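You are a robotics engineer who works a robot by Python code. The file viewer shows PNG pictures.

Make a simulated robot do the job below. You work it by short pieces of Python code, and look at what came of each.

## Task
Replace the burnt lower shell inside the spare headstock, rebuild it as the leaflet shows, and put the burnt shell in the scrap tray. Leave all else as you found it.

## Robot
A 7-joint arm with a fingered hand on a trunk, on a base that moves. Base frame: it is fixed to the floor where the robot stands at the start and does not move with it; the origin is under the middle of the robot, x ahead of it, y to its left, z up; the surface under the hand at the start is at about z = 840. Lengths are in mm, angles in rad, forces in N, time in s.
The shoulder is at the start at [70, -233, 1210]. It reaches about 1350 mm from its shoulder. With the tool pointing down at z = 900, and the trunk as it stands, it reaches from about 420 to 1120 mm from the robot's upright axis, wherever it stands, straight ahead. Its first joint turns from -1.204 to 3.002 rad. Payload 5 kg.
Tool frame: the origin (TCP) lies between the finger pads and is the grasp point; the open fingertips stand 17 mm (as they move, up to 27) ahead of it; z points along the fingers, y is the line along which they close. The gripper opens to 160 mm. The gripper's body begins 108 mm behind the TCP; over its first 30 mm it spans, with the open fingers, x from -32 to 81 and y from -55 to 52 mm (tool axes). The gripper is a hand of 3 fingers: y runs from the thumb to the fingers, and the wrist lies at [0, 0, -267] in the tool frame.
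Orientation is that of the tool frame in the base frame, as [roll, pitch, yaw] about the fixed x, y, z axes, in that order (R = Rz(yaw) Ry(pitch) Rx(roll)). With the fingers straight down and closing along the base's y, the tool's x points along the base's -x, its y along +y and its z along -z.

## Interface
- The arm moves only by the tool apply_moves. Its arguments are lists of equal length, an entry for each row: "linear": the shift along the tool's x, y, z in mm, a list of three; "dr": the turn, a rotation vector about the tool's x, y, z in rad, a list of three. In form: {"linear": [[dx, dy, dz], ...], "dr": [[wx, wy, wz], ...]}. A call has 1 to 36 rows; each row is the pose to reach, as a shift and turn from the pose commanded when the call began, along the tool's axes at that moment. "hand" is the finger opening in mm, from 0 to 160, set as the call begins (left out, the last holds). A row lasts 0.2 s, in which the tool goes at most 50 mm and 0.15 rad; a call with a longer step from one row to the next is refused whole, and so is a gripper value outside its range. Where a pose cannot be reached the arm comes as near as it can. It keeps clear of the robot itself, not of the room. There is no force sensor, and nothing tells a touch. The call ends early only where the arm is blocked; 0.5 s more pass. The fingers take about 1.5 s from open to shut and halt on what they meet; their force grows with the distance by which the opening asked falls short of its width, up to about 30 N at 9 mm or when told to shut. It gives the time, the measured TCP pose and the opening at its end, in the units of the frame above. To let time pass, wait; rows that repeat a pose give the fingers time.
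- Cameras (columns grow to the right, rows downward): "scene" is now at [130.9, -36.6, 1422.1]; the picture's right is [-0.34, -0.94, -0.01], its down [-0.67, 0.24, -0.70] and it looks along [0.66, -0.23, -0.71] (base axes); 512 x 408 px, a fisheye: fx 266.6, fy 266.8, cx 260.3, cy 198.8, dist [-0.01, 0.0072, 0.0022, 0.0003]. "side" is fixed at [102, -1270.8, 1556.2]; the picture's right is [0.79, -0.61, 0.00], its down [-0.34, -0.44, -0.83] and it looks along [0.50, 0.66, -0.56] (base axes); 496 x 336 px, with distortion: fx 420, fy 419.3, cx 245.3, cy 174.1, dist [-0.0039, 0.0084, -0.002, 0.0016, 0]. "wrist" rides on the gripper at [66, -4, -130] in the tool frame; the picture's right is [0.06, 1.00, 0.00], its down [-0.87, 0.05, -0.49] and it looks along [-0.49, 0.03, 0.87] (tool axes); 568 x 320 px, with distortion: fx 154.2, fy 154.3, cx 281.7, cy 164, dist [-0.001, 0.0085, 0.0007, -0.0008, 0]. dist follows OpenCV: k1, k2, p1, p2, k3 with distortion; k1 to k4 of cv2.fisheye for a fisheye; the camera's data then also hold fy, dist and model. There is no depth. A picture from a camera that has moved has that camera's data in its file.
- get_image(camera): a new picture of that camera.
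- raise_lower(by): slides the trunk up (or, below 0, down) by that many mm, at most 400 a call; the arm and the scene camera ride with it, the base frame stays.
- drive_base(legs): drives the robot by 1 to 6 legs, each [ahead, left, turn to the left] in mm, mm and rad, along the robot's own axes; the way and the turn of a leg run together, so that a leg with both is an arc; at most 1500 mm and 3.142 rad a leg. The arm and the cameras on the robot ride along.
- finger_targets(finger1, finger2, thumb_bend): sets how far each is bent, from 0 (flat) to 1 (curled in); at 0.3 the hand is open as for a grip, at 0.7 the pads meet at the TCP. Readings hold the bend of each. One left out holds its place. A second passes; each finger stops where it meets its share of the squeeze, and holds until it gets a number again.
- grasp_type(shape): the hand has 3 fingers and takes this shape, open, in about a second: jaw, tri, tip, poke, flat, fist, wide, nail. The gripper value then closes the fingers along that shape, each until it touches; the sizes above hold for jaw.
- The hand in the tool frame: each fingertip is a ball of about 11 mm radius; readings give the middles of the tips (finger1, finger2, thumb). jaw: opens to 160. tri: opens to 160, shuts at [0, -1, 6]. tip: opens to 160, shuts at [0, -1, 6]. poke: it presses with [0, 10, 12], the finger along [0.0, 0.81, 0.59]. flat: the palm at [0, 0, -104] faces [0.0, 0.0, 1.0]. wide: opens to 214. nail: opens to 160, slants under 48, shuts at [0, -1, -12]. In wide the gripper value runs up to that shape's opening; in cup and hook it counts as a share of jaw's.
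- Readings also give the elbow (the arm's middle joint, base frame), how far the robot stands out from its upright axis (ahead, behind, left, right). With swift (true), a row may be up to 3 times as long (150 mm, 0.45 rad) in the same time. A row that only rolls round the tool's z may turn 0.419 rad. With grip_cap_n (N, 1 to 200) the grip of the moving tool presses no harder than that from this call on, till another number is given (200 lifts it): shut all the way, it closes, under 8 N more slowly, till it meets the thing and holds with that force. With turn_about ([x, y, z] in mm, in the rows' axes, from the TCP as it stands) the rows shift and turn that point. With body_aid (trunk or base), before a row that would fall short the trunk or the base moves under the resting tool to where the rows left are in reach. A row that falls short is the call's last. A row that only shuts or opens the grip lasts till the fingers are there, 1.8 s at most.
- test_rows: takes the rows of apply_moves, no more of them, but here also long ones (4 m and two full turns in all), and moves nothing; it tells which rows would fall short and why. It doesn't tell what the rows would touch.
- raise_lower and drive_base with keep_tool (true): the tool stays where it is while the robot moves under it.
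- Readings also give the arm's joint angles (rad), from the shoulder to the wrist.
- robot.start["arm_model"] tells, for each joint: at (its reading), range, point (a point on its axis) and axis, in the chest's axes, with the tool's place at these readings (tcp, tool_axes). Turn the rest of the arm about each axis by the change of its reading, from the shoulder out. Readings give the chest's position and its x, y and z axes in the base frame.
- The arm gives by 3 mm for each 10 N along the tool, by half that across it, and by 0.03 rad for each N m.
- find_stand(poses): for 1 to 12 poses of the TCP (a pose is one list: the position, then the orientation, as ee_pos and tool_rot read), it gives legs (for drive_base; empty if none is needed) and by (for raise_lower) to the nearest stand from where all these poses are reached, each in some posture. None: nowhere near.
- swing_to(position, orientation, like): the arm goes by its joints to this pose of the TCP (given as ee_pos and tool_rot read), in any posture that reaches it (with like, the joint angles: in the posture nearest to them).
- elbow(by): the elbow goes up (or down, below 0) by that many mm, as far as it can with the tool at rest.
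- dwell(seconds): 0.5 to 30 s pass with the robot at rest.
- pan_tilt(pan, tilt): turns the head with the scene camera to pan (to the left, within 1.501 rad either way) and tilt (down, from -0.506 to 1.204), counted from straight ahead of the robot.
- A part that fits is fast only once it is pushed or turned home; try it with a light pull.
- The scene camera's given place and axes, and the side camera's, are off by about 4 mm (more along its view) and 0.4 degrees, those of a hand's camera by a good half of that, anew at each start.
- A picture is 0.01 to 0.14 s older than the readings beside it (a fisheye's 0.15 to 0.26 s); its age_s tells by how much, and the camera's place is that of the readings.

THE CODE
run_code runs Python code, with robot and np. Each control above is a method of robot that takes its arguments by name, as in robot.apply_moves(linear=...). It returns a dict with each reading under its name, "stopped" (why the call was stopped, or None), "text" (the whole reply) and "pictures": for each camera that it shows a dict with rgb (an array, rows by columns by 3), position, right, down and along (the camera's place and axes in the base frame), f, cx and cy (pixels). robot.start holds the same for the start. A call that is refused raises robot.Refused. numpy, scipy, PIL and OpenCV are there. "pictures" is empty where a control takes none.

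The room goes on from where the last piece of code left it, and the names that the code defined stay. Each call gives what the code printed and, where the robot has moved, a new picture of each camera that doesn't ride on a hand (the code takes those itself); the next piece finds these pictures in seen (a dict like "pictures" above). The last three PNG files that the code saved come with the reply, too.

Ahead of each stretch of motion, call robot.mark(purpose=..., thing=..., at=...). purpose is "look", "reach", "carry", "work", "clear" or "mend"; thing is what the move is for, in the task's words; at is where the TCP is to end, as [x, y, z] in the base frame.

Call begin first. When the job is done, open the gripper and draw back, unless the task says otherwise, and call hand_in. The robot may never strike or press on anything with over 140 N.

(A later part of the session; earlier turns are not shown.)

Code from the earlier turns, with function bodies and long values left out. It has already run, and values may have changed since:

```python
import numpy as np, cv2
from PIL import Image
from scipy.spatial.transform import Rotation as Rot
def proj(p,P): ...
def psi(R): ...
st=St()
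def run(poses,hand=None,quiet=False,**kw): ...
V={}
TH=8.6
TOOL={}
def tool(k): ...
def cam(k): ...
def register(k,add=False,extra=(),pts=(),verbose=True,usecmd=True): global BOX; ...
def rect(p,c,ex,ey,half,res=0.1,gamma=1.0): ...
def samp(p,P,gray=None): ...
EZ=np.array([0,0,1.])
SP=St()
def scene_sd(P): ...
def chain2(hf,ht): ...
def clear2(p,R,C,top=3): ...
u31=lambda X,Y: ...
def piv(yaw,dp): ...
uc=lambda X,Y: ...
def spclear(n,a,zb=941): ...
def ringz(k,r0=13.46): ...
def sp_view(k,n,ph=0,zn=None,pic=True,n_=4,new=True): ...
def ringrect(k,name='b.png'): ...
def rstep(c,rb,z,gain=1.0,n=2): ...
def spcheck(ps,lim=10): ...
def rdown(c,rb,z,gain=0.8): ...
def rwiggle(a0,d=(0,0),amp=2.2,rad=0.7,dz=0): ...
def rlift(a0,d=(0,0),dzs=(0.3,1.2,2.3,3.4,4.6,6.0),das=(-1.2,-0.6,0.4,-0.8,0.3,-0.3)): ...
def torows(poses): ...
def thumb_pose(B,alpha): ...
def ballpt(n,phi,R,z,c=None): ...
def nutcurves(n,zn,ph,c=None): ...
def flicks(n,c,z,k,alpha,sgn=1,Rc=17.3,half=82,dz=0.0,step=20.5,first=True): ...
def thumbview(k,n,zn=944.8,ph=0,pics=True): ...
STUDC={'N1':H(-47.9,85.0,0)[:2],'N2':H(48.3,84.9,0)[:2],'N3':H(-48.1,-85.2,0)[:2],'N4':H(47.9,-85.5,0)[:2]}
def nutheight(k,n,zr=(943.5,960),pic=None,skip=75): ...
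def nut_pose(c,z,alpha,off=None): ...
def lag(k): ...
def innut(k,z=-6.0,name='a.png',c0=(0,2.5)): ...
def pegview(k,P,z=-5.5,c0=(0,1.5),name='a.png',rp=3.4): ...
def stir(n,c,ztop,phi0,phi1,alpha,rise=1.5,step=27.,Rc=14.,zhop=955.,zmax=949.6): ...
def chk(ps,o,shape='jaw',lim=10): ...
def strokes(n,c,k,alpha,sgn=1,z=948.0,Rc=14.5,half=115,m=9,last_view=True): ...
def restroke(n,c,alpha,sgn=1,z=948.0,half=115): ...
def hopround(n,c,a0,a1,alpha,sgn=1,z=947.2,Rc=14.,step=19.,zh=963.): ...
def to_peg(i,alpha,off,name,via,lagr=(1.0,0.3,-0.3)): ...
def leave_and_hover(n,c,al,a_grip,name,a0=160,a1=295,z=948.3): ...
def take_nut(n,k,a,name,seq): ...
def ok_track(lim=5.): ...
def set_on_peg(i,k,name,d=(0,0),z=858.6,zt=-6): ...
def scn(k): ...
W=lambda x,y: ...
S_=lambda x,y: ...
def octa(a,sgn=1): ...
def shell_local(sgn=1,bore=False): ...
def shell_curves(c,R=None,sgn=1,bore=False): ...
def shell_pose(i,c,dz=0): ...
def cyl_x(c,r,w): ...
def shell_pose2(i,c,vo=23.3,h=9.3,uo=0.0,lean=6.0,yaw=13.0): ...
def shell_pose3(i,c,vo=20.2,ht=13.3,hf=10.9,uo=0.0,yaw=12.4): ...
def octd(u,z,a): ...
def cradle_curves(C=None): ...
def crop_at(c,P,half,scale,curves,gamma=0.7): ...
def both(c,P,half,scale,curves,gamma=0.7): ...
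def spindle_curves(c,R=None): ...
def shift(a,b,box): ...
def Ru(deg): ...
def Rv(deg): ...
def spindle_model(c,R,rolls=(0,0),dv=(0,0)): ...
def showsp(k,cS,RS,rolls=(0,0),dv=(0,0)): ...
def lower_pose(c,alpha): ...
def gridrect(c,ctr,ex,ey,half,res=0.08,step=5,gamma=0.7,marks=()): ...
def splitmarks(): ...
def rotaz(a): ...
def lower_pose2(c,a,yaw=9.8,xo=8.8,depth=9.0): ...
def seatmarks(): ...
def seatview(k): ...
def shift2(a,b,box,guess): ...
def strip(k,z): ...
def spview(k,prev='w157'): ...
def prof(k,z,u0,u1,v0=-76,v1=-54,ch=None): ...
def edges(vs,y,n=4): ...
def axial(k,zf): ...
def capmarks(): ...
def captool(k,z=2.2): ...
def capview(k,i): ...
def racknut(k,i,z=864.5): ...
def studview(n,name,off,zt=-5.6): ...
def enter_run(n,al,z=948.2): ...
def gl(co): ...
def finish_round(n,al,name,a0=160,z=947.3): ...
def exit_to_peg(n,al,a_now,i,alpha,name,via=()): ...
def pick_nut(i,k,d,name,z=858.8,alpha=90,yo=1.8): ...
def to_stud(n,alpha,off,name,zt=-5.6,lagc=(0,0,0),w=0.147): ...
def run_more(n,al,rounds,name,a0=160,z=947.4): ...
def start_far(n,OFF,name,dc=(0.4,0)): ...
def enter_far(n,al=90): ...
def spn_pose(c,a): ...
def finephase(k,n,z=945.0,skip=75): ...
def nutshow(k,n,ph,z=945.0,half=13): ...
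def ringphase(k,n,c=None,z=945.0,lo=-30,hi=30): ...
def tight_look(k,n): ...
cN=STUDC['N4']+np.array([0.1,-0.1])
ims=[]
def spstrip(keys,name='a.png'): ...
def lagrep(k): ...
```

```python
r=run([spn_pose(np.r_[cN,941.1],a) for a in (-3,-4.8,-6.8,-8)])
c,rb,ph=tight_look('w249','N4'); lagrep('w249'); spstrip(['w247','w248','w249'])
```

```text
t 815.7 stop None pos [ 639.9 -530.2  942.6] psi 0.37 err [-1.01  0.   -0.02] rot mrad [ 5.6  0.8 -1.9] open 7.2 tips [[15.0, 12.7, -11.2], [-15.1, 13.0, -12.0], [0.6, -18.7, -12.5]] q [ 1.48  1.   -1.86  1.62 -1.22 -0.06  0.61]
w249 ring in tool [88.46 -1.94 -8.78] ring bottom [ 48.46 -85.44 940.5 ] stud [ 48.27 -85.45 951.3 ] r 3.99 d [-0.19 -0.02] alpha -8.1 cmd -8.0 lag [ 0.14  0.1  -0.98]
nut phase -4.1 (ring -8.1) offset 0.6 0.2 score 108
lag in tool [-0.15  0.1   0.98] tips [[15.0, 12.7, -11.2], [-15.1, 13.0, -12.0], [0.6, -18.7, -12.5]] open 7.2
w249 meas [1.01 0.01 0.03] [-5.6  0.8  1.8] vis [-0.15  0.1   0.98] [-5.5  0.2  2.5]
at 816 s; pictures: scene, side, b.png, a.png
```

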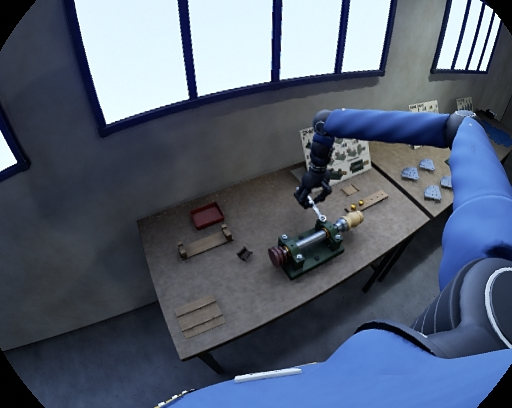

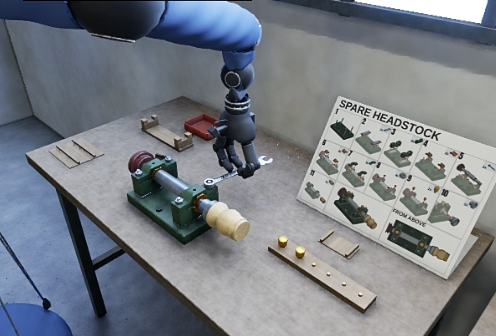

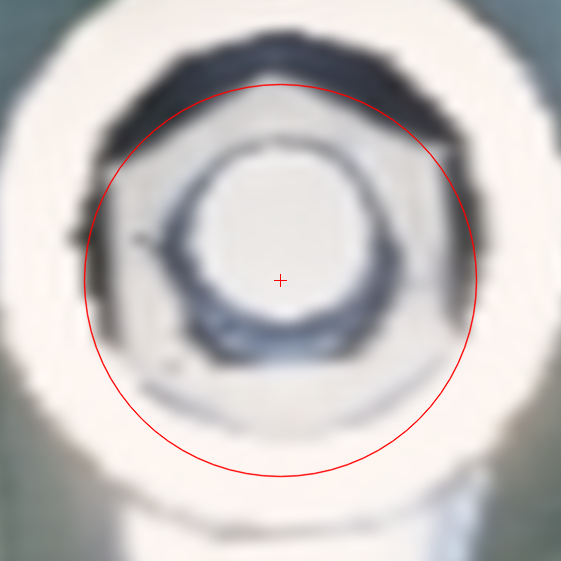

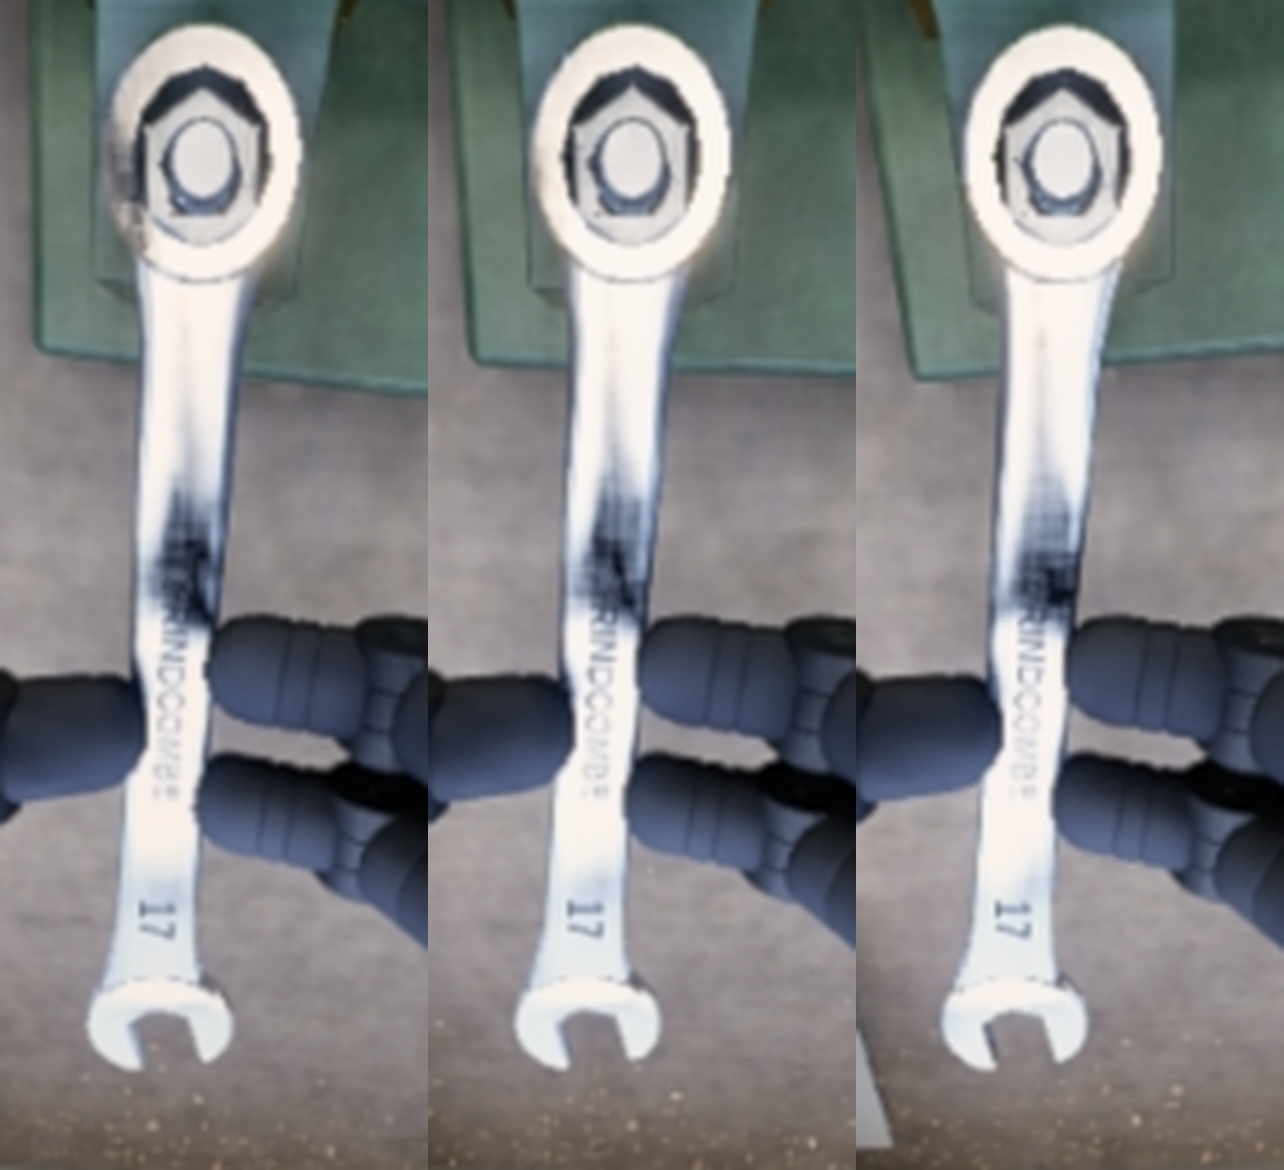

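```python
import io,contextlib
def quicklook(k,n):
    with contextlib.redirect_stdout(io.StringIO()):
        c,rb=sp_view(k,n,pic=False,n_=3); ph=ringphase(k,n,c,lo=-4,hi=16)
    t=ringz(k); pt,Rt=tool(k); lg=st.R.T@(pt-st.p); al=psi(st.R@SP.R)-TH
    rot=Rot.from_matrix(st.R.T@V[k]['R']).as_rotvec()*1000
    ph=al+((ph-al+180)%360-180)
    print(k,'cmd %.1f nut %.1f d %.1f'%(al,ph,ph-al),'lag',lg.round(1),'meas',(st.R.T@(V[k]['ee']-st.p)).round(1),rot.round(0),'ring',t.round(1),'rbz %.1f'%rb[2],'open',st.r['opening'])
    return ph-al,lg,t
def tighten(n,cN,a0,amin,k0,step=6,z=941.2,lim=2.2):
    a=a0; keys=[]
    for i in range(20):
        if a-step<amin: break
        r=run([spn_pose(np.r_[cN,z],a-step*s) for s in (0.2,0.55,0.85,1)],quiet=True); a-=step
        k='%s_%d'%(k0,i); keys.append(k); d,lg,t=quicklook(k,n)
        if lg[1]>lim or d>6.5 or abs(t[1]-SP.top[1])>1.6 or abs(t[2]-SP.top[2])>3 or r['stopped']: break
    spstrip(keys[-3:]); ringrect(keys[-1]); return a
a=tighten('N4',cN,-8,-57,'w250')
```

```text
w250_0 cmd -14.0 nut -10.5 d 3.5 lag [-0.1  0.6  0.8] meas [-0.5  0.4  0.7] [-4. -0.  1.] ring [88.5 -2.  -7.9] rbz 940.0 open 5.5
w250_1 cmd -20.0 nut -17.4 d 2.6 lag [-0.1  0.5  1.1] meas [ 0.2  0.6 -0.2] [ 3.  3. -1.] ring [88.4 -1.9 -8.6] rbz 940.7 open 5.0
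w250_2 cmd -26.0 nut -22.2 d 3.8 lag [-0.1  0.5  0.5] meas [-0.8 -0.4  0.5] [-4.  7. -0.] ring [88.4 -1.8 -7.7] rbz 940.4 open 4.4
w250_3 cmd -32.0 nut -27.7 d 4.3 lag [-0.1  0.2  1. ] meas [0.2 0.2 1.2] [-1.  3.  3.] ring [88.4 -2.  -8.1] rbz 940.2 open 4.4
w250_4 cmd -38.0 nut -35.1 d 2.9 lag [-0.  -0.2  0.7] meas [-0.1  0.2  0.1] [-4.  2.  1.] ring [88.4 -1.6 -7.5] rbz 940.0 open 4.4
w250_5 cmd -44.0 nut -41.6 d 2.4 lag [-0.3 -0.   0.8] meas [ 0.7  0.5 -0.6] [-3.  7.  1.] ring [88.4 -1.7 -7.8] rbz 940.3 open 4.5
w250_6 cmd -50.0 nut -46.6 d 3.4 lag [-0.2  0.5  0.3] meas [ 0.3  1.4 -0.5] [-5.  5.  1.] ring [88.5 -2.2 -7.1] rbz 940.1 open 4.3
w250_7 cmd -56.0 nut -52.1 d 3.9 lag [-0.2  0.6  0.4] meas [-0.2  0.9  0.7] [0. 6. 0.] ring [88.4 -2.2 -7.1] rbz 940.0 open 4.3
at 841 s; pictures: scene, side, a.png, b.png
```

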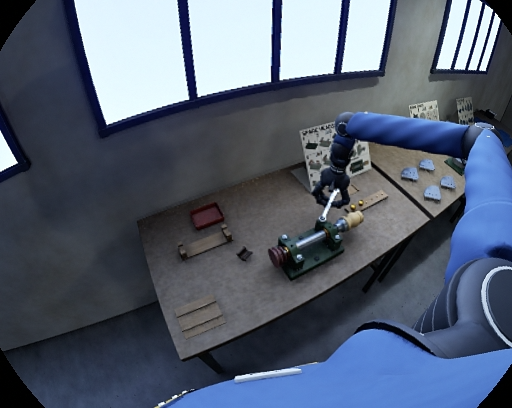

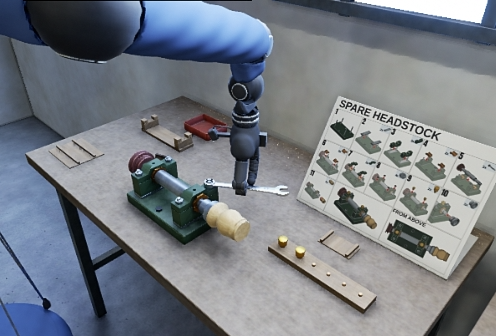

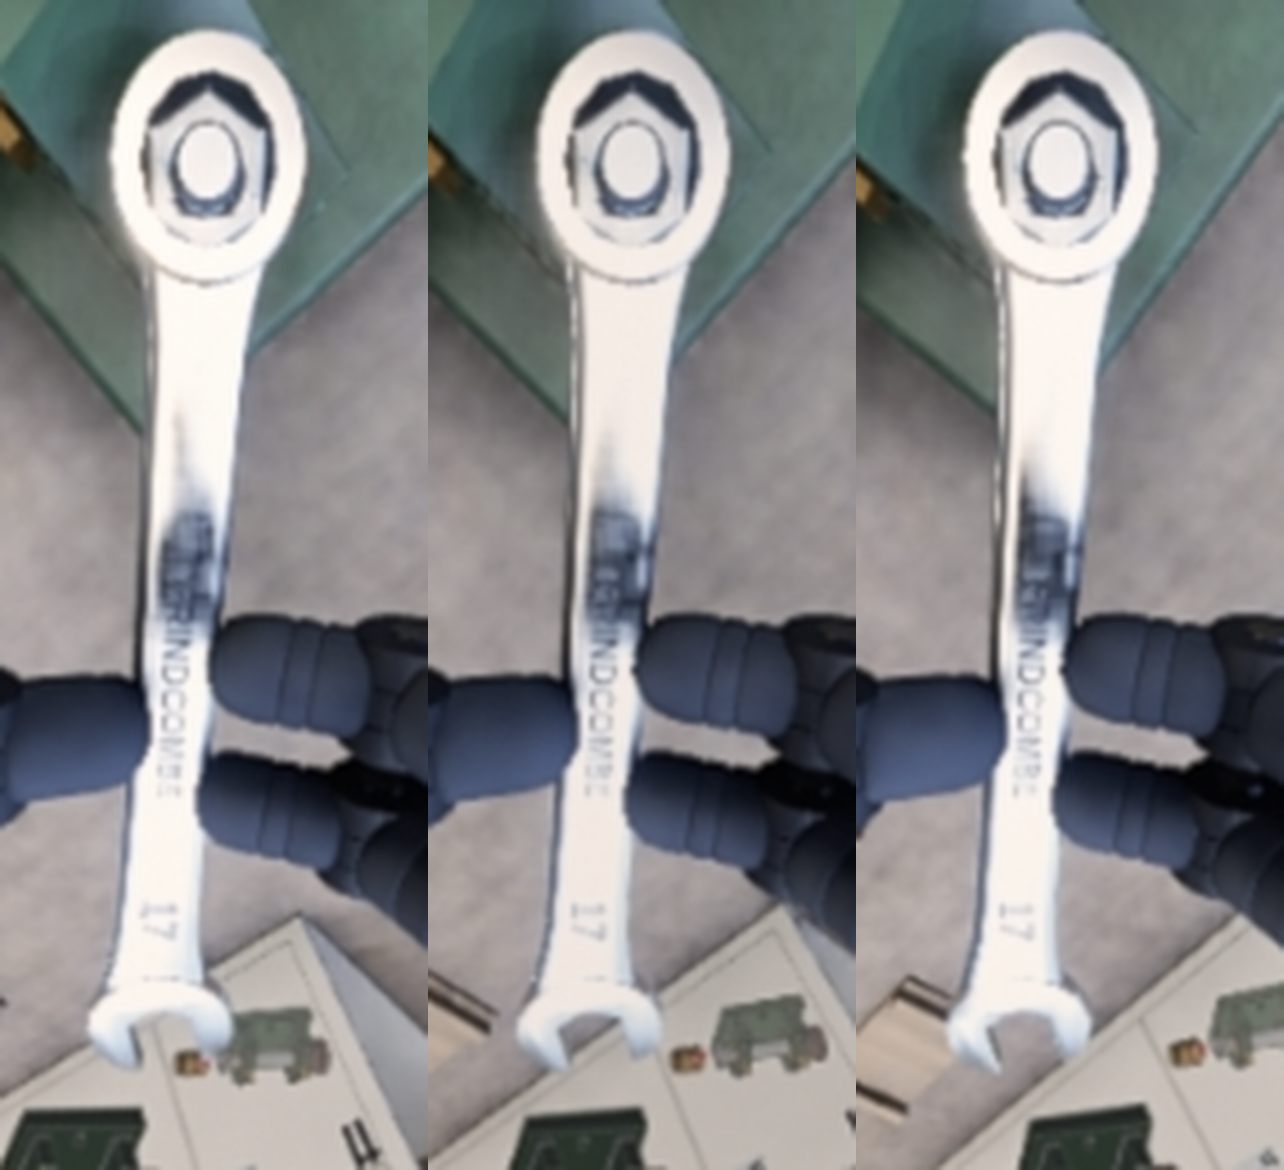

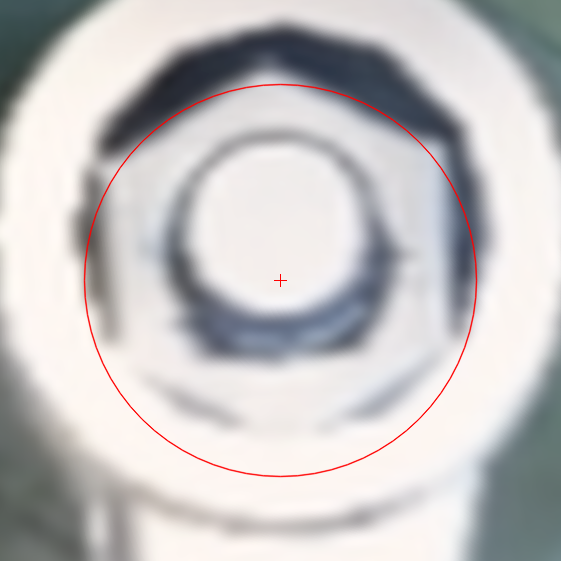

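```python
for a in (-56,-60,-64,-68,-72,72,76,80): print(a,spclear('N4',a,940))
# oblique views of N2 / N4 / N3 / N1 before loosening and now
def obl(k,n):
    p=cam(k); c=np.r_[STUDC[n],943]; d=c-p['position']; uv=proj(p,c)[0]
    return np.degrees(np.arctan2(np.hypot(*d[:2]),-d[2])),np.linalg.norm(d),uv
for n in ('N1','N2','N3','N4'):
    L=[]
    for k in V:
        if V[k].get('cam')=='wrist' and 'cmd' in V[k]:
            try: a,d,uv=obl(k,n)
            except Exception as e: continue
            if a>35 and d<260 and 8<uv[0]<560 and 8<uv[1]<270: L.append((k,round(a),round(d),uv.round().astype(int).tolist()))
    print(n,[x for x in L if int(''.join(ch for ch in x[0].split('_')[0] if ch.isdigit()))<68 or int(''.join(ch for ch in x[0].split('_')[0] if ch.isdigit()))>210])
```

```text
-56 ((33.9, 'chuck', [0.0, -41.0, -21.0]), (6.2, 'cap2'))
-60 ((28.4, 'chuck', [0.0, -41.0, -21.0]), (6.2, 'cap2'))
-64 ((23.1, 'chuck', [0.0, -41.0, -21.0]), (6.2, 'cap2'))
-68 ((18.0, 'chuck', [0.0, -41.0, -21.0]), (6.2, 'cap2'))
-72 ((13.2, 'chuck', [0.0, -41.0, -21.0]), (6.2, 'cap2'))
72 ((17.3, 'spindle', [15.0, 42.0, -17.0]), (6.2, 'cap2'))
76 ((14.0, 'spindle', [15.0, 42.0, -17.0]), (6.2, 'cap2'))
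80 ((11.4, 'spindle', [15.0, 42.0, -17.0]), (6.2, 'cap1'))
N1 [('w3', 39, 258, [418, 100]), ('w4', 48, 240, [462, 110]), ('w5', 48, 239, [462, 111]), ('w6', 47, 244, [455, 109]), ('w25', 53, 231, [388, 192]), ('w26', 49, 246, [377, 180]), ('w27', 45, 218, [409, 199]), ('w28', 51, 204, [432, 218]), ('w29', 51, 204, [433, 218]), ('w30', 46, 212, [431, 178]), ('w31', 49, 196, [470, 209]), ('w32', 53, 180, [506, 243]), ('w33', 53, 179, [510, 246]), ('w34', 50, 187, [483, 238]), ('w64', 47, 202, [202, 196]), ('w65', 47, 203, [193, 192]), ('w66', 48, 199, [190, 195]), ('w219b', 35, 172, [204, 147]), ('w220b', 35, 173, [205, 148]), ('w231', 48, 215, [262, 214]), ('w232', 49, 212, [262, 218]), ('w233', 42, 181, [378, 161]), ('w233p', 42, 181, [378, 160])]
N2 [('w25', 47, 206, [311, 208]), ('w26', 43, 223, [307, 195]), ('w27', 36, 188, [320, 217]), ('w28', 41, 173, [327, 237]), ('w29', 41, 172, [328, 236]), ('w34', 36, 147, [348, 270]), ('w64', 53, 228, [105, 153]), ('w65', 53, 231, [93, 142]), ('w66', 54, 227, [85, 144]), ('w214', 38, 184, [186, 144]), ('w215', 39, 179, [184, 148]), ('w216', 50, 210, [277, 223]), ('w217', 50, 211, [278, 223]), ('w223', 49, 220, [91, 100]), ('w224', 50, 216, [86, 103]), ('w236', 35, 172, [202, 147]), ('w237b', 36, 173, [203, 149]), ('w243', 49, 222, [474, 104]), ('w244', 50, 215, [451, 136]), ('w245', 51, 211, [459, 138]), ('w246', 52, 215, [512, 83]), ('w247', 53, 216, [534, 62]), ('w248', 53, 217, [555, 37])]
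N3 [('w27', 40, 199, [402, 10]), ('w30', 51, 234, [383, 9]), ('w34', 51, 190, [408, 17]), ('w51', 53, 229, [105, 152]), ('w52', 53, 229, [103, 153]), ('w53', 55, 226, [96, 156]), ('w54', 55, 229, [46, 112]), ('w62', 52, 215, [498, 101]), ('w63', 50, 217, [486, 101]), ('w211', 35, 173, [204, 147]), ('w216', 53, 223, [96, 143]), ('w217', 53, 223, [98, 145]), ('w223', 48, 216, [262, 213]), ('w224', 49, 213, [262, 217]), ('w225', 42, 181, [378, 161]), ('w225p', 42, 182, [378, 161])]
N4 [('w4', 36, 197, [282, 181]), ('w5', 36, 196, [282, 181]), ('w30', 40, 193, [288, 36]), ('w31', 39, 165, [292, 43]), ('w32', 41, 142, [285, 41]), ('w33', 41, 141, [285, 40]), ('w34', 37, 150, [286, 55]), ('w35', 67, 148, [528, 200]), ('w36', 67, 148, [529, 201]), ('w44', 48, 216, [127, 137]), ('w45', 49, 208, [119, 140]), ('w46', 49, 210, [118, 139]), ('w47', 50, 207, [113, 142]), ('w48', 50, 207, [114, 142]), ('w49', 50, 207, [115, 141]), ('w50', 50, 206, [116, 143]), ('w51', 47, 202, [202, 195]), ('w52', 48, 202, [201, 196]), ('w53', 49, 199, [198, 199]), ('w54', 50, 201, [167, 182]), ('w227b', 35, 172, [204, 147]), ('w228b', 35, 174, [204, 148]), ('w231', 54, 245, [423, 186]), ('w232', 55, 242, [428, 189])]
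at 841 s; pictures: none, as the robot has not moved
```

```python
def topview(k,n,z=945.0,half=(16,24),res=0.08):
    p=cam(k); c=np.r_[STUDC[n],z]; d=c-p['position']; d[2]=0; ey=d/np.linalg.norm(d); ex=np.cross(ey,EZ)
    im=np.ascontiguousarray(rect(p,c,ex,ey,half,res,gamma=0.8)); cx,cy=im.shape[1]//2,im.shape[0]//2
    dd=c-p['position']; ta=np.hypot(*dd[:2])/(-dd[2])
    cv2.circle(im,(cx,cy),int(9.8/res),(255,0,0),1,cv2.LINE_AA); cv2.drawMarker(im,(cx,cy),(255,0,0),cv2.MARKER_CROSS,10,1)
    P=onplane_(p,np.r_[STUDC[n],951.3],z); q=P-c
    cv2.circle(im,(int(cx+q@ex/res),int(cy-q@ey/res)),int(4.2/res),(0,255,255),1,cv2.LINE_AA)
    cv2.putText(im,k,(5,20),0,0.7,(255,255,0),2)
    return im
def onplane_(p,P,z):
    d=P-p['position']; return p['position']+d*(z-p['position'][2])/d[2]
for k in ('w25','w26','w28','w64','w65'): register(k,verbose=False)
Image.fromarray(np.hstack([topview(k,'N2') for k in ('w25','w26','w244','w246')])).save('a.png')
Image.fromarray(np.hstack([topview(k,'N3') for k in ('w62','w51','w223','w224')])).save('b.png')
```

```text
at 841 s; pictures: a.png, b.png
```

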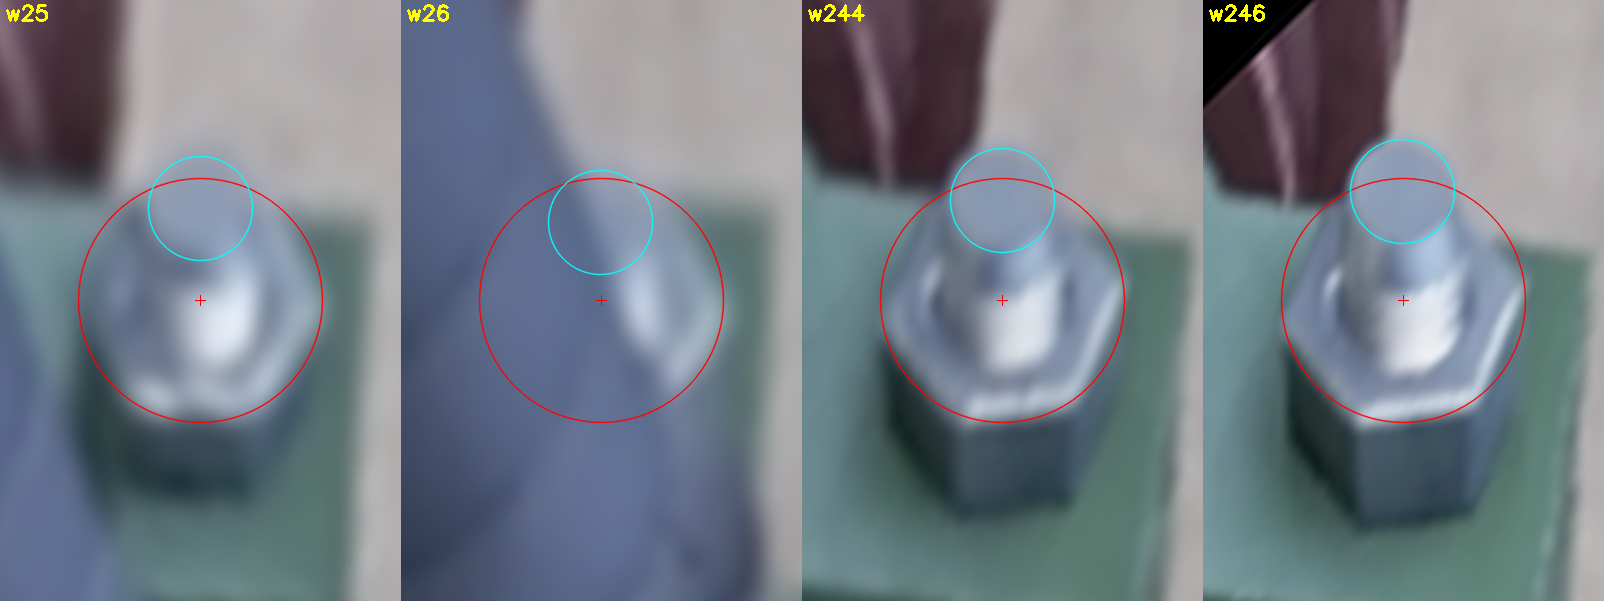

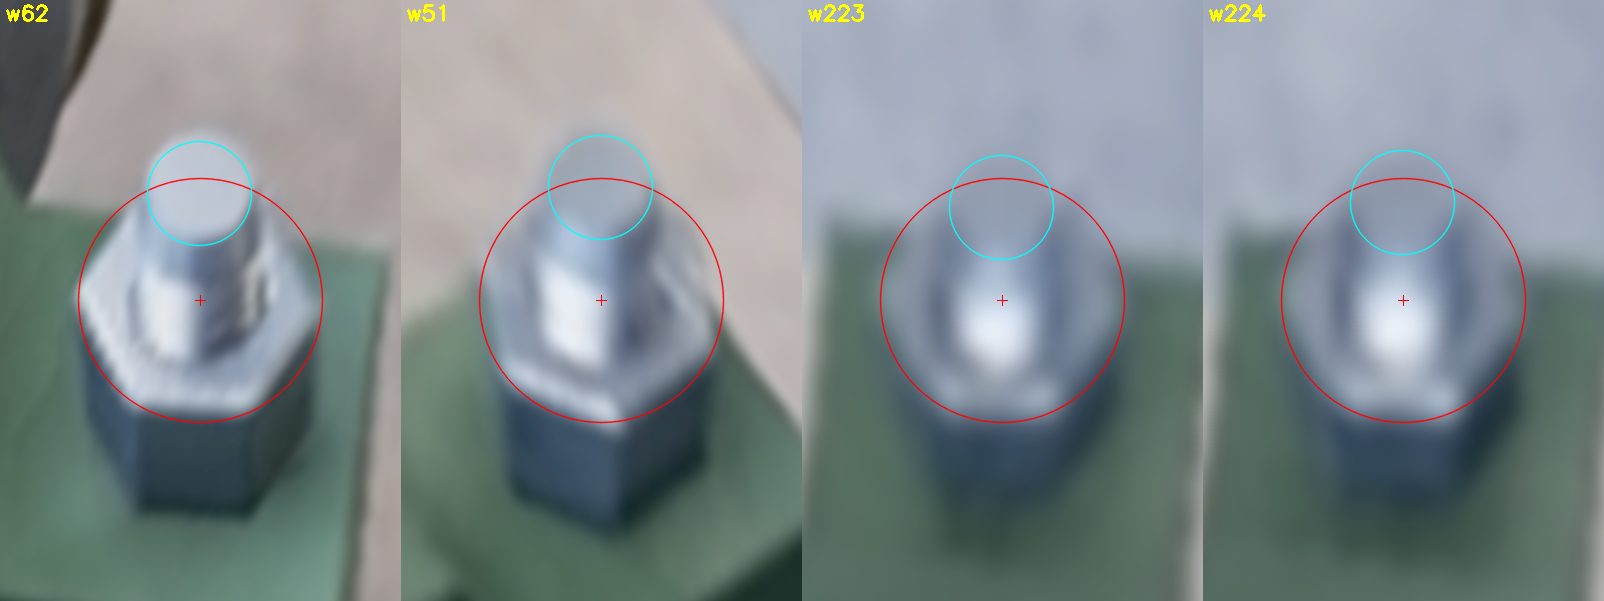

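```python
a=tighten('N4',cN,-56,-69,'w251')
```

```text
w251_0 cmd -62.0 nut -58.4 d 3.6 lag [-0.   0.3  0.1] meas [ 1.   0.  -0.2] [-3.  2. -4.] ring [88.5 -1.9 -6.9] rbz 940.0 open 4.3
w251_1 cmd -68.0 nut -64.9 d 3.1 lag [-0.   0.4 -0.6] meas [0.2 0.8 0.2] [ 3.  2. -2.] ring [88.4 -1.9 -6.8] rbz 940.5 open 4.1
at 853 s; pictures: scene, side, a.png, b.png
```

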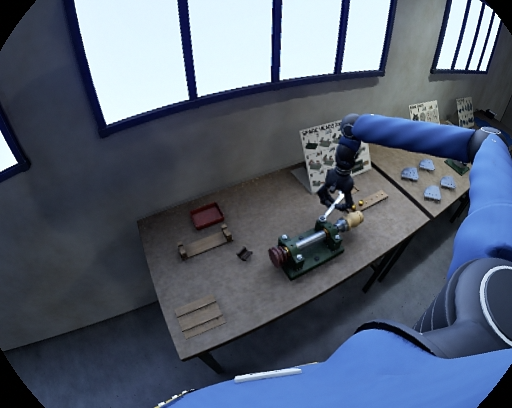

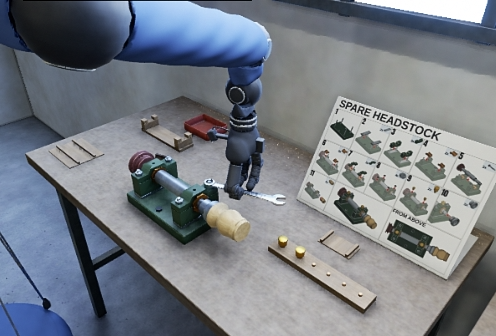

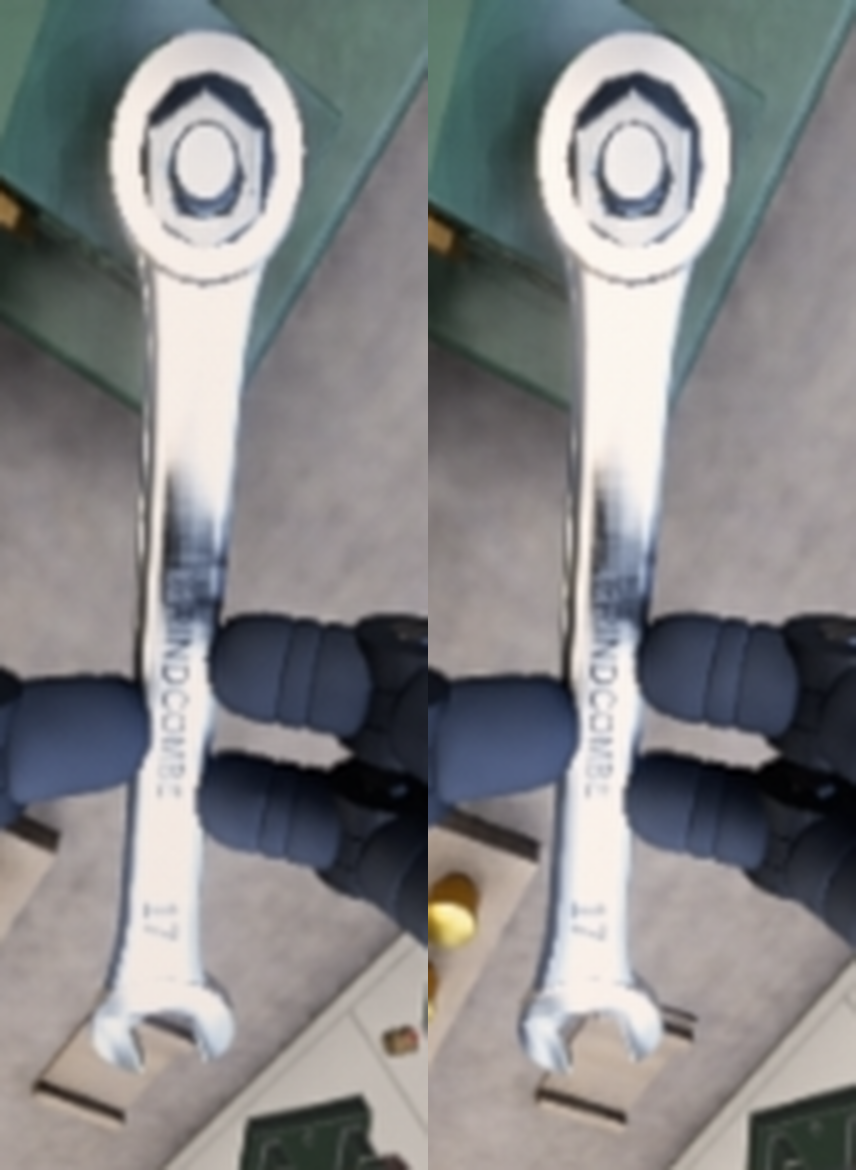

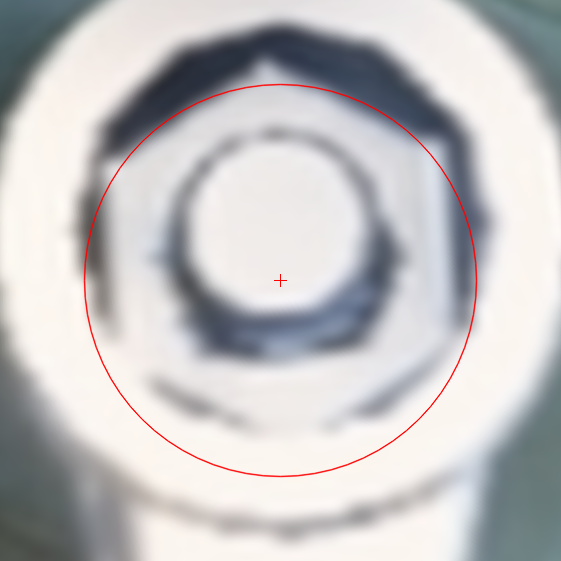

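```python
r=run([spn_pose(np.r_[cN,941.4],a) for a in (-67,-65.2,-64)])
with contextlib.redirect_stdout(io.StringIO()): c,rb=sp_view('w252','N4')
ph=ringphase('w252','N4',c,lo=-8,hi=10); ringrect('w252'); print(ringz('w252'),rb)
```

```text
t 858.0 stop None pos [ 602.8 -604.6  942.4] psi -55.67 err [-1.17  0.26 -0.52] rot mrad [ 1.7  4.3 -2.6] open 4.0 tips [[14.9, 13.3, -11.6], [-15.5, 12.3, -10.8], [-0.2, -18.0, -12.5]] q [ 1.41  1.13 -1.76  1.62 -1.24 -0.08  1.46]
nut phase -64.3 (ring -64.3) offset 0.4 -0.4 score 107
[88.43 -1.75 -6.91] [ 552.74 -533.41  939.84]
at 859 s; pictures: scene, side, a.png, b.png
```

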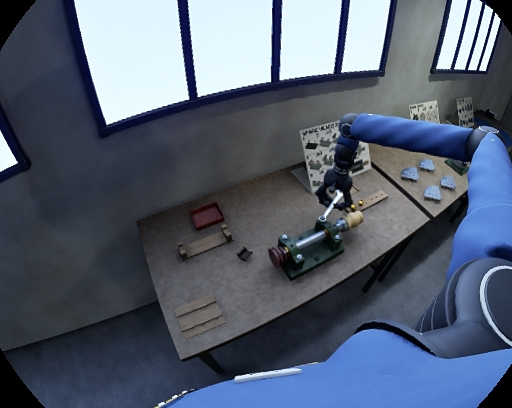

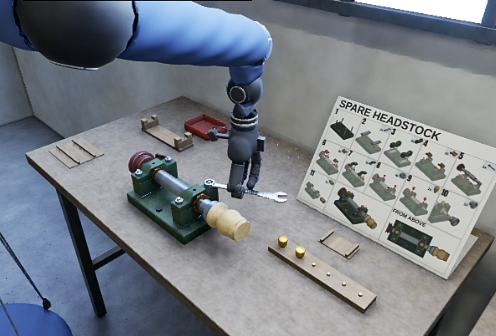

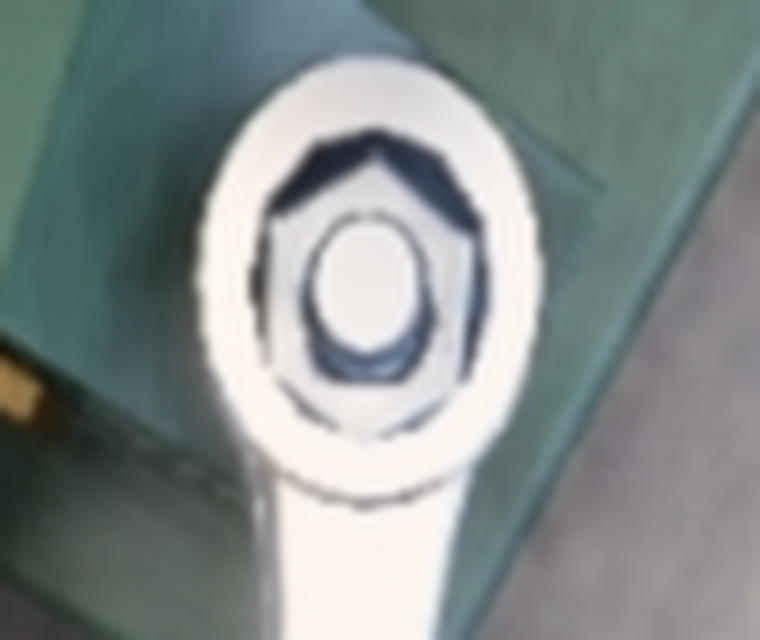

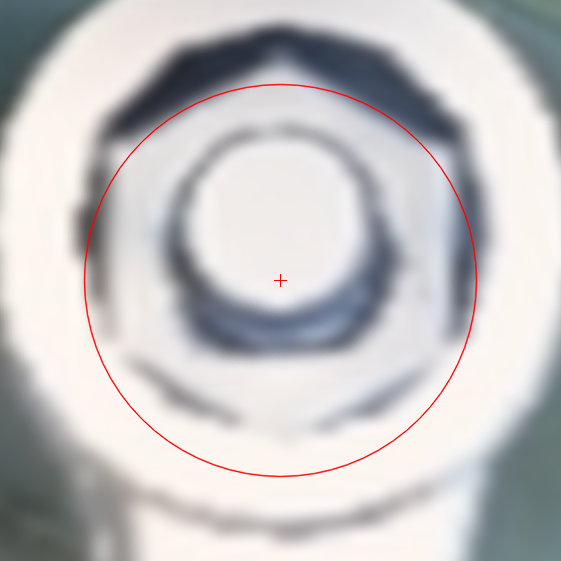

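```python
from scipy.optimize import minimize
def obl_height(k,n,draw=False):
    if k not in TOOL: register(k,verbose=False)
    p=cam(k); rgb=p['rgb'].astype(np.float32); gray=rgb.mean(2); blue=rgb[...,2]-rgb[...,1]
    c0=STUDC[n]; d=np.r_[c0,945]-p['position']; ey=np.r_[d[:2],0]/np.hypot(*d[:2]); ex=np.cross(ey,EZ)
    # reference: ear-top plane is fixed; use registration only
    def sc(x,zb=False):
        z,ph,dx=x; cc=np.r_[c0,0]+ex*dx
        a=np.radians(TH+ph+30+60*np.arange(6)); tot=0; wsum=0
        for ai in a:
            nn=np.array([np.cos(ai),np.sin(ai),0]); w=-(nn@ey)
            if w<0.3: continue
            tt=np.array([-nn[1],nn[0],0]); l=np.linspace(-3.8,3.8,9)[:,None]
            P=cc+nn*8.5+l*tt+EZ*z
            tot+=w*(samp(p,P-nn*0.5+EZ*0.0,gray)-samp(p,P-EZ*0.5,gray)).mean(); wsum+=w
        return tot/wsum
    b=max((sc((z,ph,0)),z,ph) for z in np.arange(943.5,947,0.25) for ph in np.arange(0,60,4))
    o=minimize(lambda x:-sc(x),[b[1],b[2],0],method='Nelder-Mead',options=dict(initial_simplex=np.array([b[1],b[2],0])+np.vstack([np.zeros(3),np.diag([0.2,2,0.3])]),xatol=0.01,fatol=0.01))
    return o.x,-o.fun
rows=[]
for n,ks in (('N3',['w62','w63','w51','w52','w53','w54','w216','w217']),('N4',['w44','w45','w47','w49','w231','w232']),('N2',['w64','w65','w66','w243','w244','w245','w246','w247','w248'])):
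    for k in ks:
        x,s=obl_height(k,n); print(n,k,x.round(2),round(s))
Image.fromarray(np.vstack([np.hstack([topview(k,n) for k,n in (('w62','N3'),('w63','N3'),('w54','N3'),('w216','N3'))]),np.hstack([topview(k,n) for k,n in (('w47','N4'),('w66','N2'),('w232','N4'),('w247','N2'))])])).save('a.png')
```

```text
N3 w62 [944.8    3.94  -0.25] 80
N3 w63 [944.85   3.94  -0.13] 76
N3 w51 [944.65   1.91  -0.36] 62
N3 w52 [944.16   4.07  -0.28] 59
N3 w53 [944.     2.24  -0.13] 66
N3 w54 [944.33   3.43  -0.41] 78
N3 w216 [945.34  34.06  -0.43] 77
N3 w217 [945.44  34.07  -0.32] 80
N4 w44 [945.08  11.18  -0.85] 57
N4 w45 [944.93  13.7   -0.58] 73
N4 w47 [944.77  14.05  -0.39] 72
N4 w49 [945.11  13.79  -0.68] 70
N4 w231 [944.33  10.73  -0.85] 44
N4 w232 [944.58   9.96  -0.72] 44
N2 w64 [944.99  56.73   0.7 ] 68
N2 w65 [945.03  56.68   0.44] 78
N2 w66 [945.13  57.54   0.23] 74
N2 w243 [944.59  15.1    0.12] 74
N2 w244 [944.25  16.31   0.03] 60
N2 w245 [944.31  16.31  -0.16] 68
N2 w246 [944.25  16.57  -0.08] 83
N2 w247 [944.72  16.06   0.39] 87
N2 w248 [944.78  17.44   0.5 ] 94
at 859 s; pictures: a.png
```

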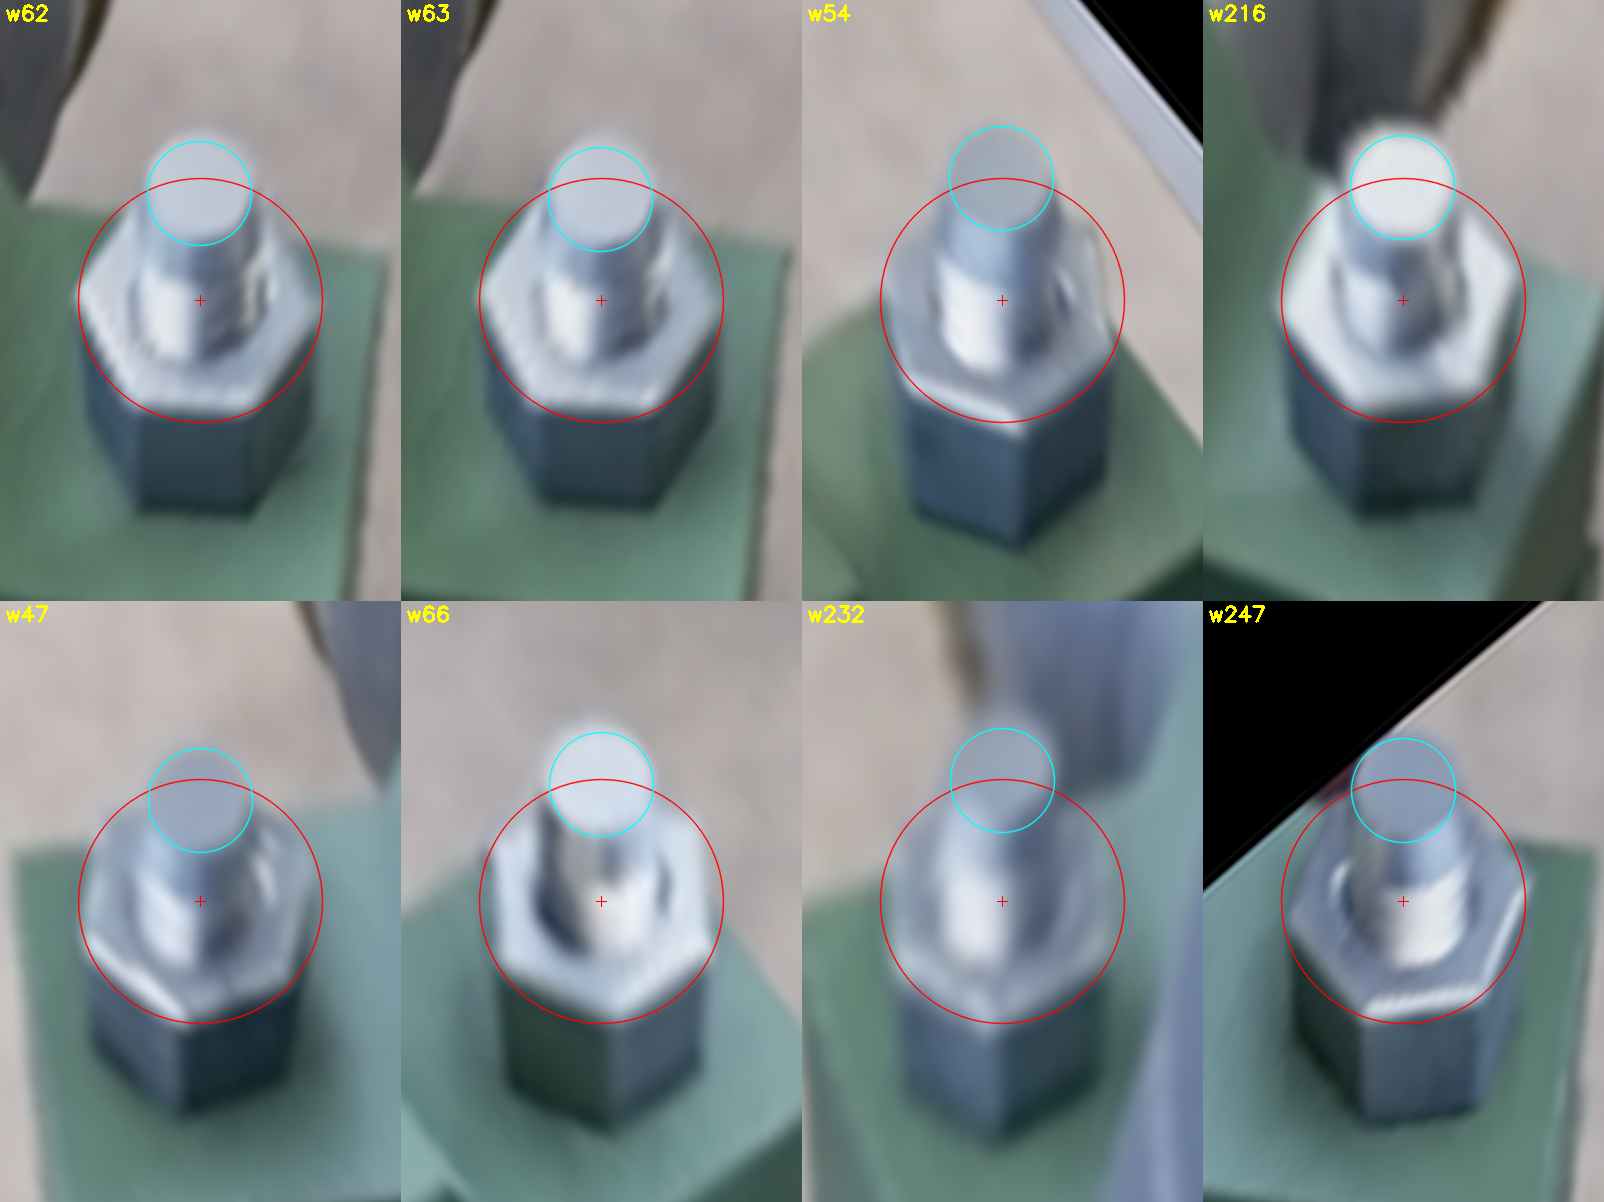

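```python
def unroll(k,n,ph,dx=0):
    p=cam(k); c0=STUDC[n]; d=np.r_[c0,945]-p['position']; ey=np.r_[d[:2],0]/np.hypot(*d[:2]); ex=np.cross(ey,EZ)
    zs=np.arange(954,934,-0.04); xs=np.arange(-4.6,4.61,0.04)
    X,Z=np.meshgrid(xs,zs); Y=-np.sqrt(25-X**2)
    P=np.r_[c0,0]+(X+dx).reshape(-1,1)*ex+Y.reshape(-1,1)*ey+Z.reshape(-1,1)*EZ
    uv=proj(p,P); im=cv2.remap(p['rgb'],uv[:,0].reshape(X.shape).astype(np.float32),uv[:,1].reshape(X.shape).astype(np.float32),cv2.INTER_LANCZOS4)
    im=np.ascontiguousarray((255*(im/255.)**0.9).astype(np.uint8))
    gp=im.astype(float).mean(2)[:,60:-60].mean(1); gd=np.gradient(cv2.GaussianBlur(gp[:,None],(0,0),4).ravel())
    m=(zs<950)&(zs>946.8); zt=zs[m][gd[m].argmax()]
    for z in range(936,954,1): y=int((954-z)/0.04); cv2.line(im,(0,y),(14 if z%5==0 else 6,y),(255,255,0),1)
    y=int((954-zt)/0.04); cv2.line(im,(20,y),(50,y),(255,0,0),1)
    cv2.putText(im,k,(20,20),0,0.6,(255,255,0),2)
    return im,zt
ims=[]
for n,ks in (('N3',['w62','w63','w51','w52','w53','w54','w216','w217']),('N4',['w44','w45','w47','w49','w231','w232']),('N2',['w64','w65','w66','w243','w244','w245','w246','w247','w248'])):
    for k in ks:
        x,s=obl_height(k,n); im,zt=unroll(k,n,x[1],x[2]); ims.append(im); print(n,k,'nut %.2f shoulder %.2f diff %.2f'%(x[0],zt,zt-x[0]))
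ims.append(ims[0]*0)
Image.fromarray(np.vstack([np.hstack(ims[i*8:i*8+8]) for i in range(3)])).save('a.png')
```

```text
N3 w62 nut 944.80 shoulder 949.76 diff 4.96
N3 w63 nut 944.85 shoulder 949.76 diff 4.91
N3 w51 nut 944.65 shoulder 949.48 diff 4.83
N3 w52 nut 944.16 shoulder 949.16 diff 5.00
N3 w53 nut 944.00 shoulder 948.84 diff 4.84
N3 w54 nut 944.33 shoulder 949.04 diff 4.71
N3 w216 nut 945.34 shoulder 949.56 diff 4.22
N3 w217 nut 945.44 shoulder 949.48 diff 4.04
N4 w44 nut 945.08 shoulder 949.64 diff 4.56
N4 w45 nut 944.93 shoulder 949.36 diff 4.43
N4 w47 nut 944.77 shoulder 949.04 diff 4.27
N4 w49 nut 945.11 shoulder 949.48 diff 4.37
N4 w231 nut 944.33 shoulder 949.60 diff 5.27
N4 w232 nut 944.58 shoulder 949.72 diff 5.14
N2 w64 nut 944.99 shoulder 949.44 diff 4.45
N2 w65 nut 945.03 shoulder 949.44 diff 4.41
N2 w66 nut 945.13 shoulder 949.40 diff 4.27
N2 w243 nut 944.59 shoulder 949.64 diff 5.05
N2 w244 nut 944.25 shoulder 949.28 diff 5.03
N2 w245 nut 944.31 shoulder 949.40 diff 5.09
N2 w246 nut 944.25 shoulder 949.16 diff 4.91
N2 w247 nut 944.72 shoulder 949.36 diff 4.64
N2 w248 nut 944.78 shoulder 949.56 diff 4.78
at 859 s; pictures: a.png
```

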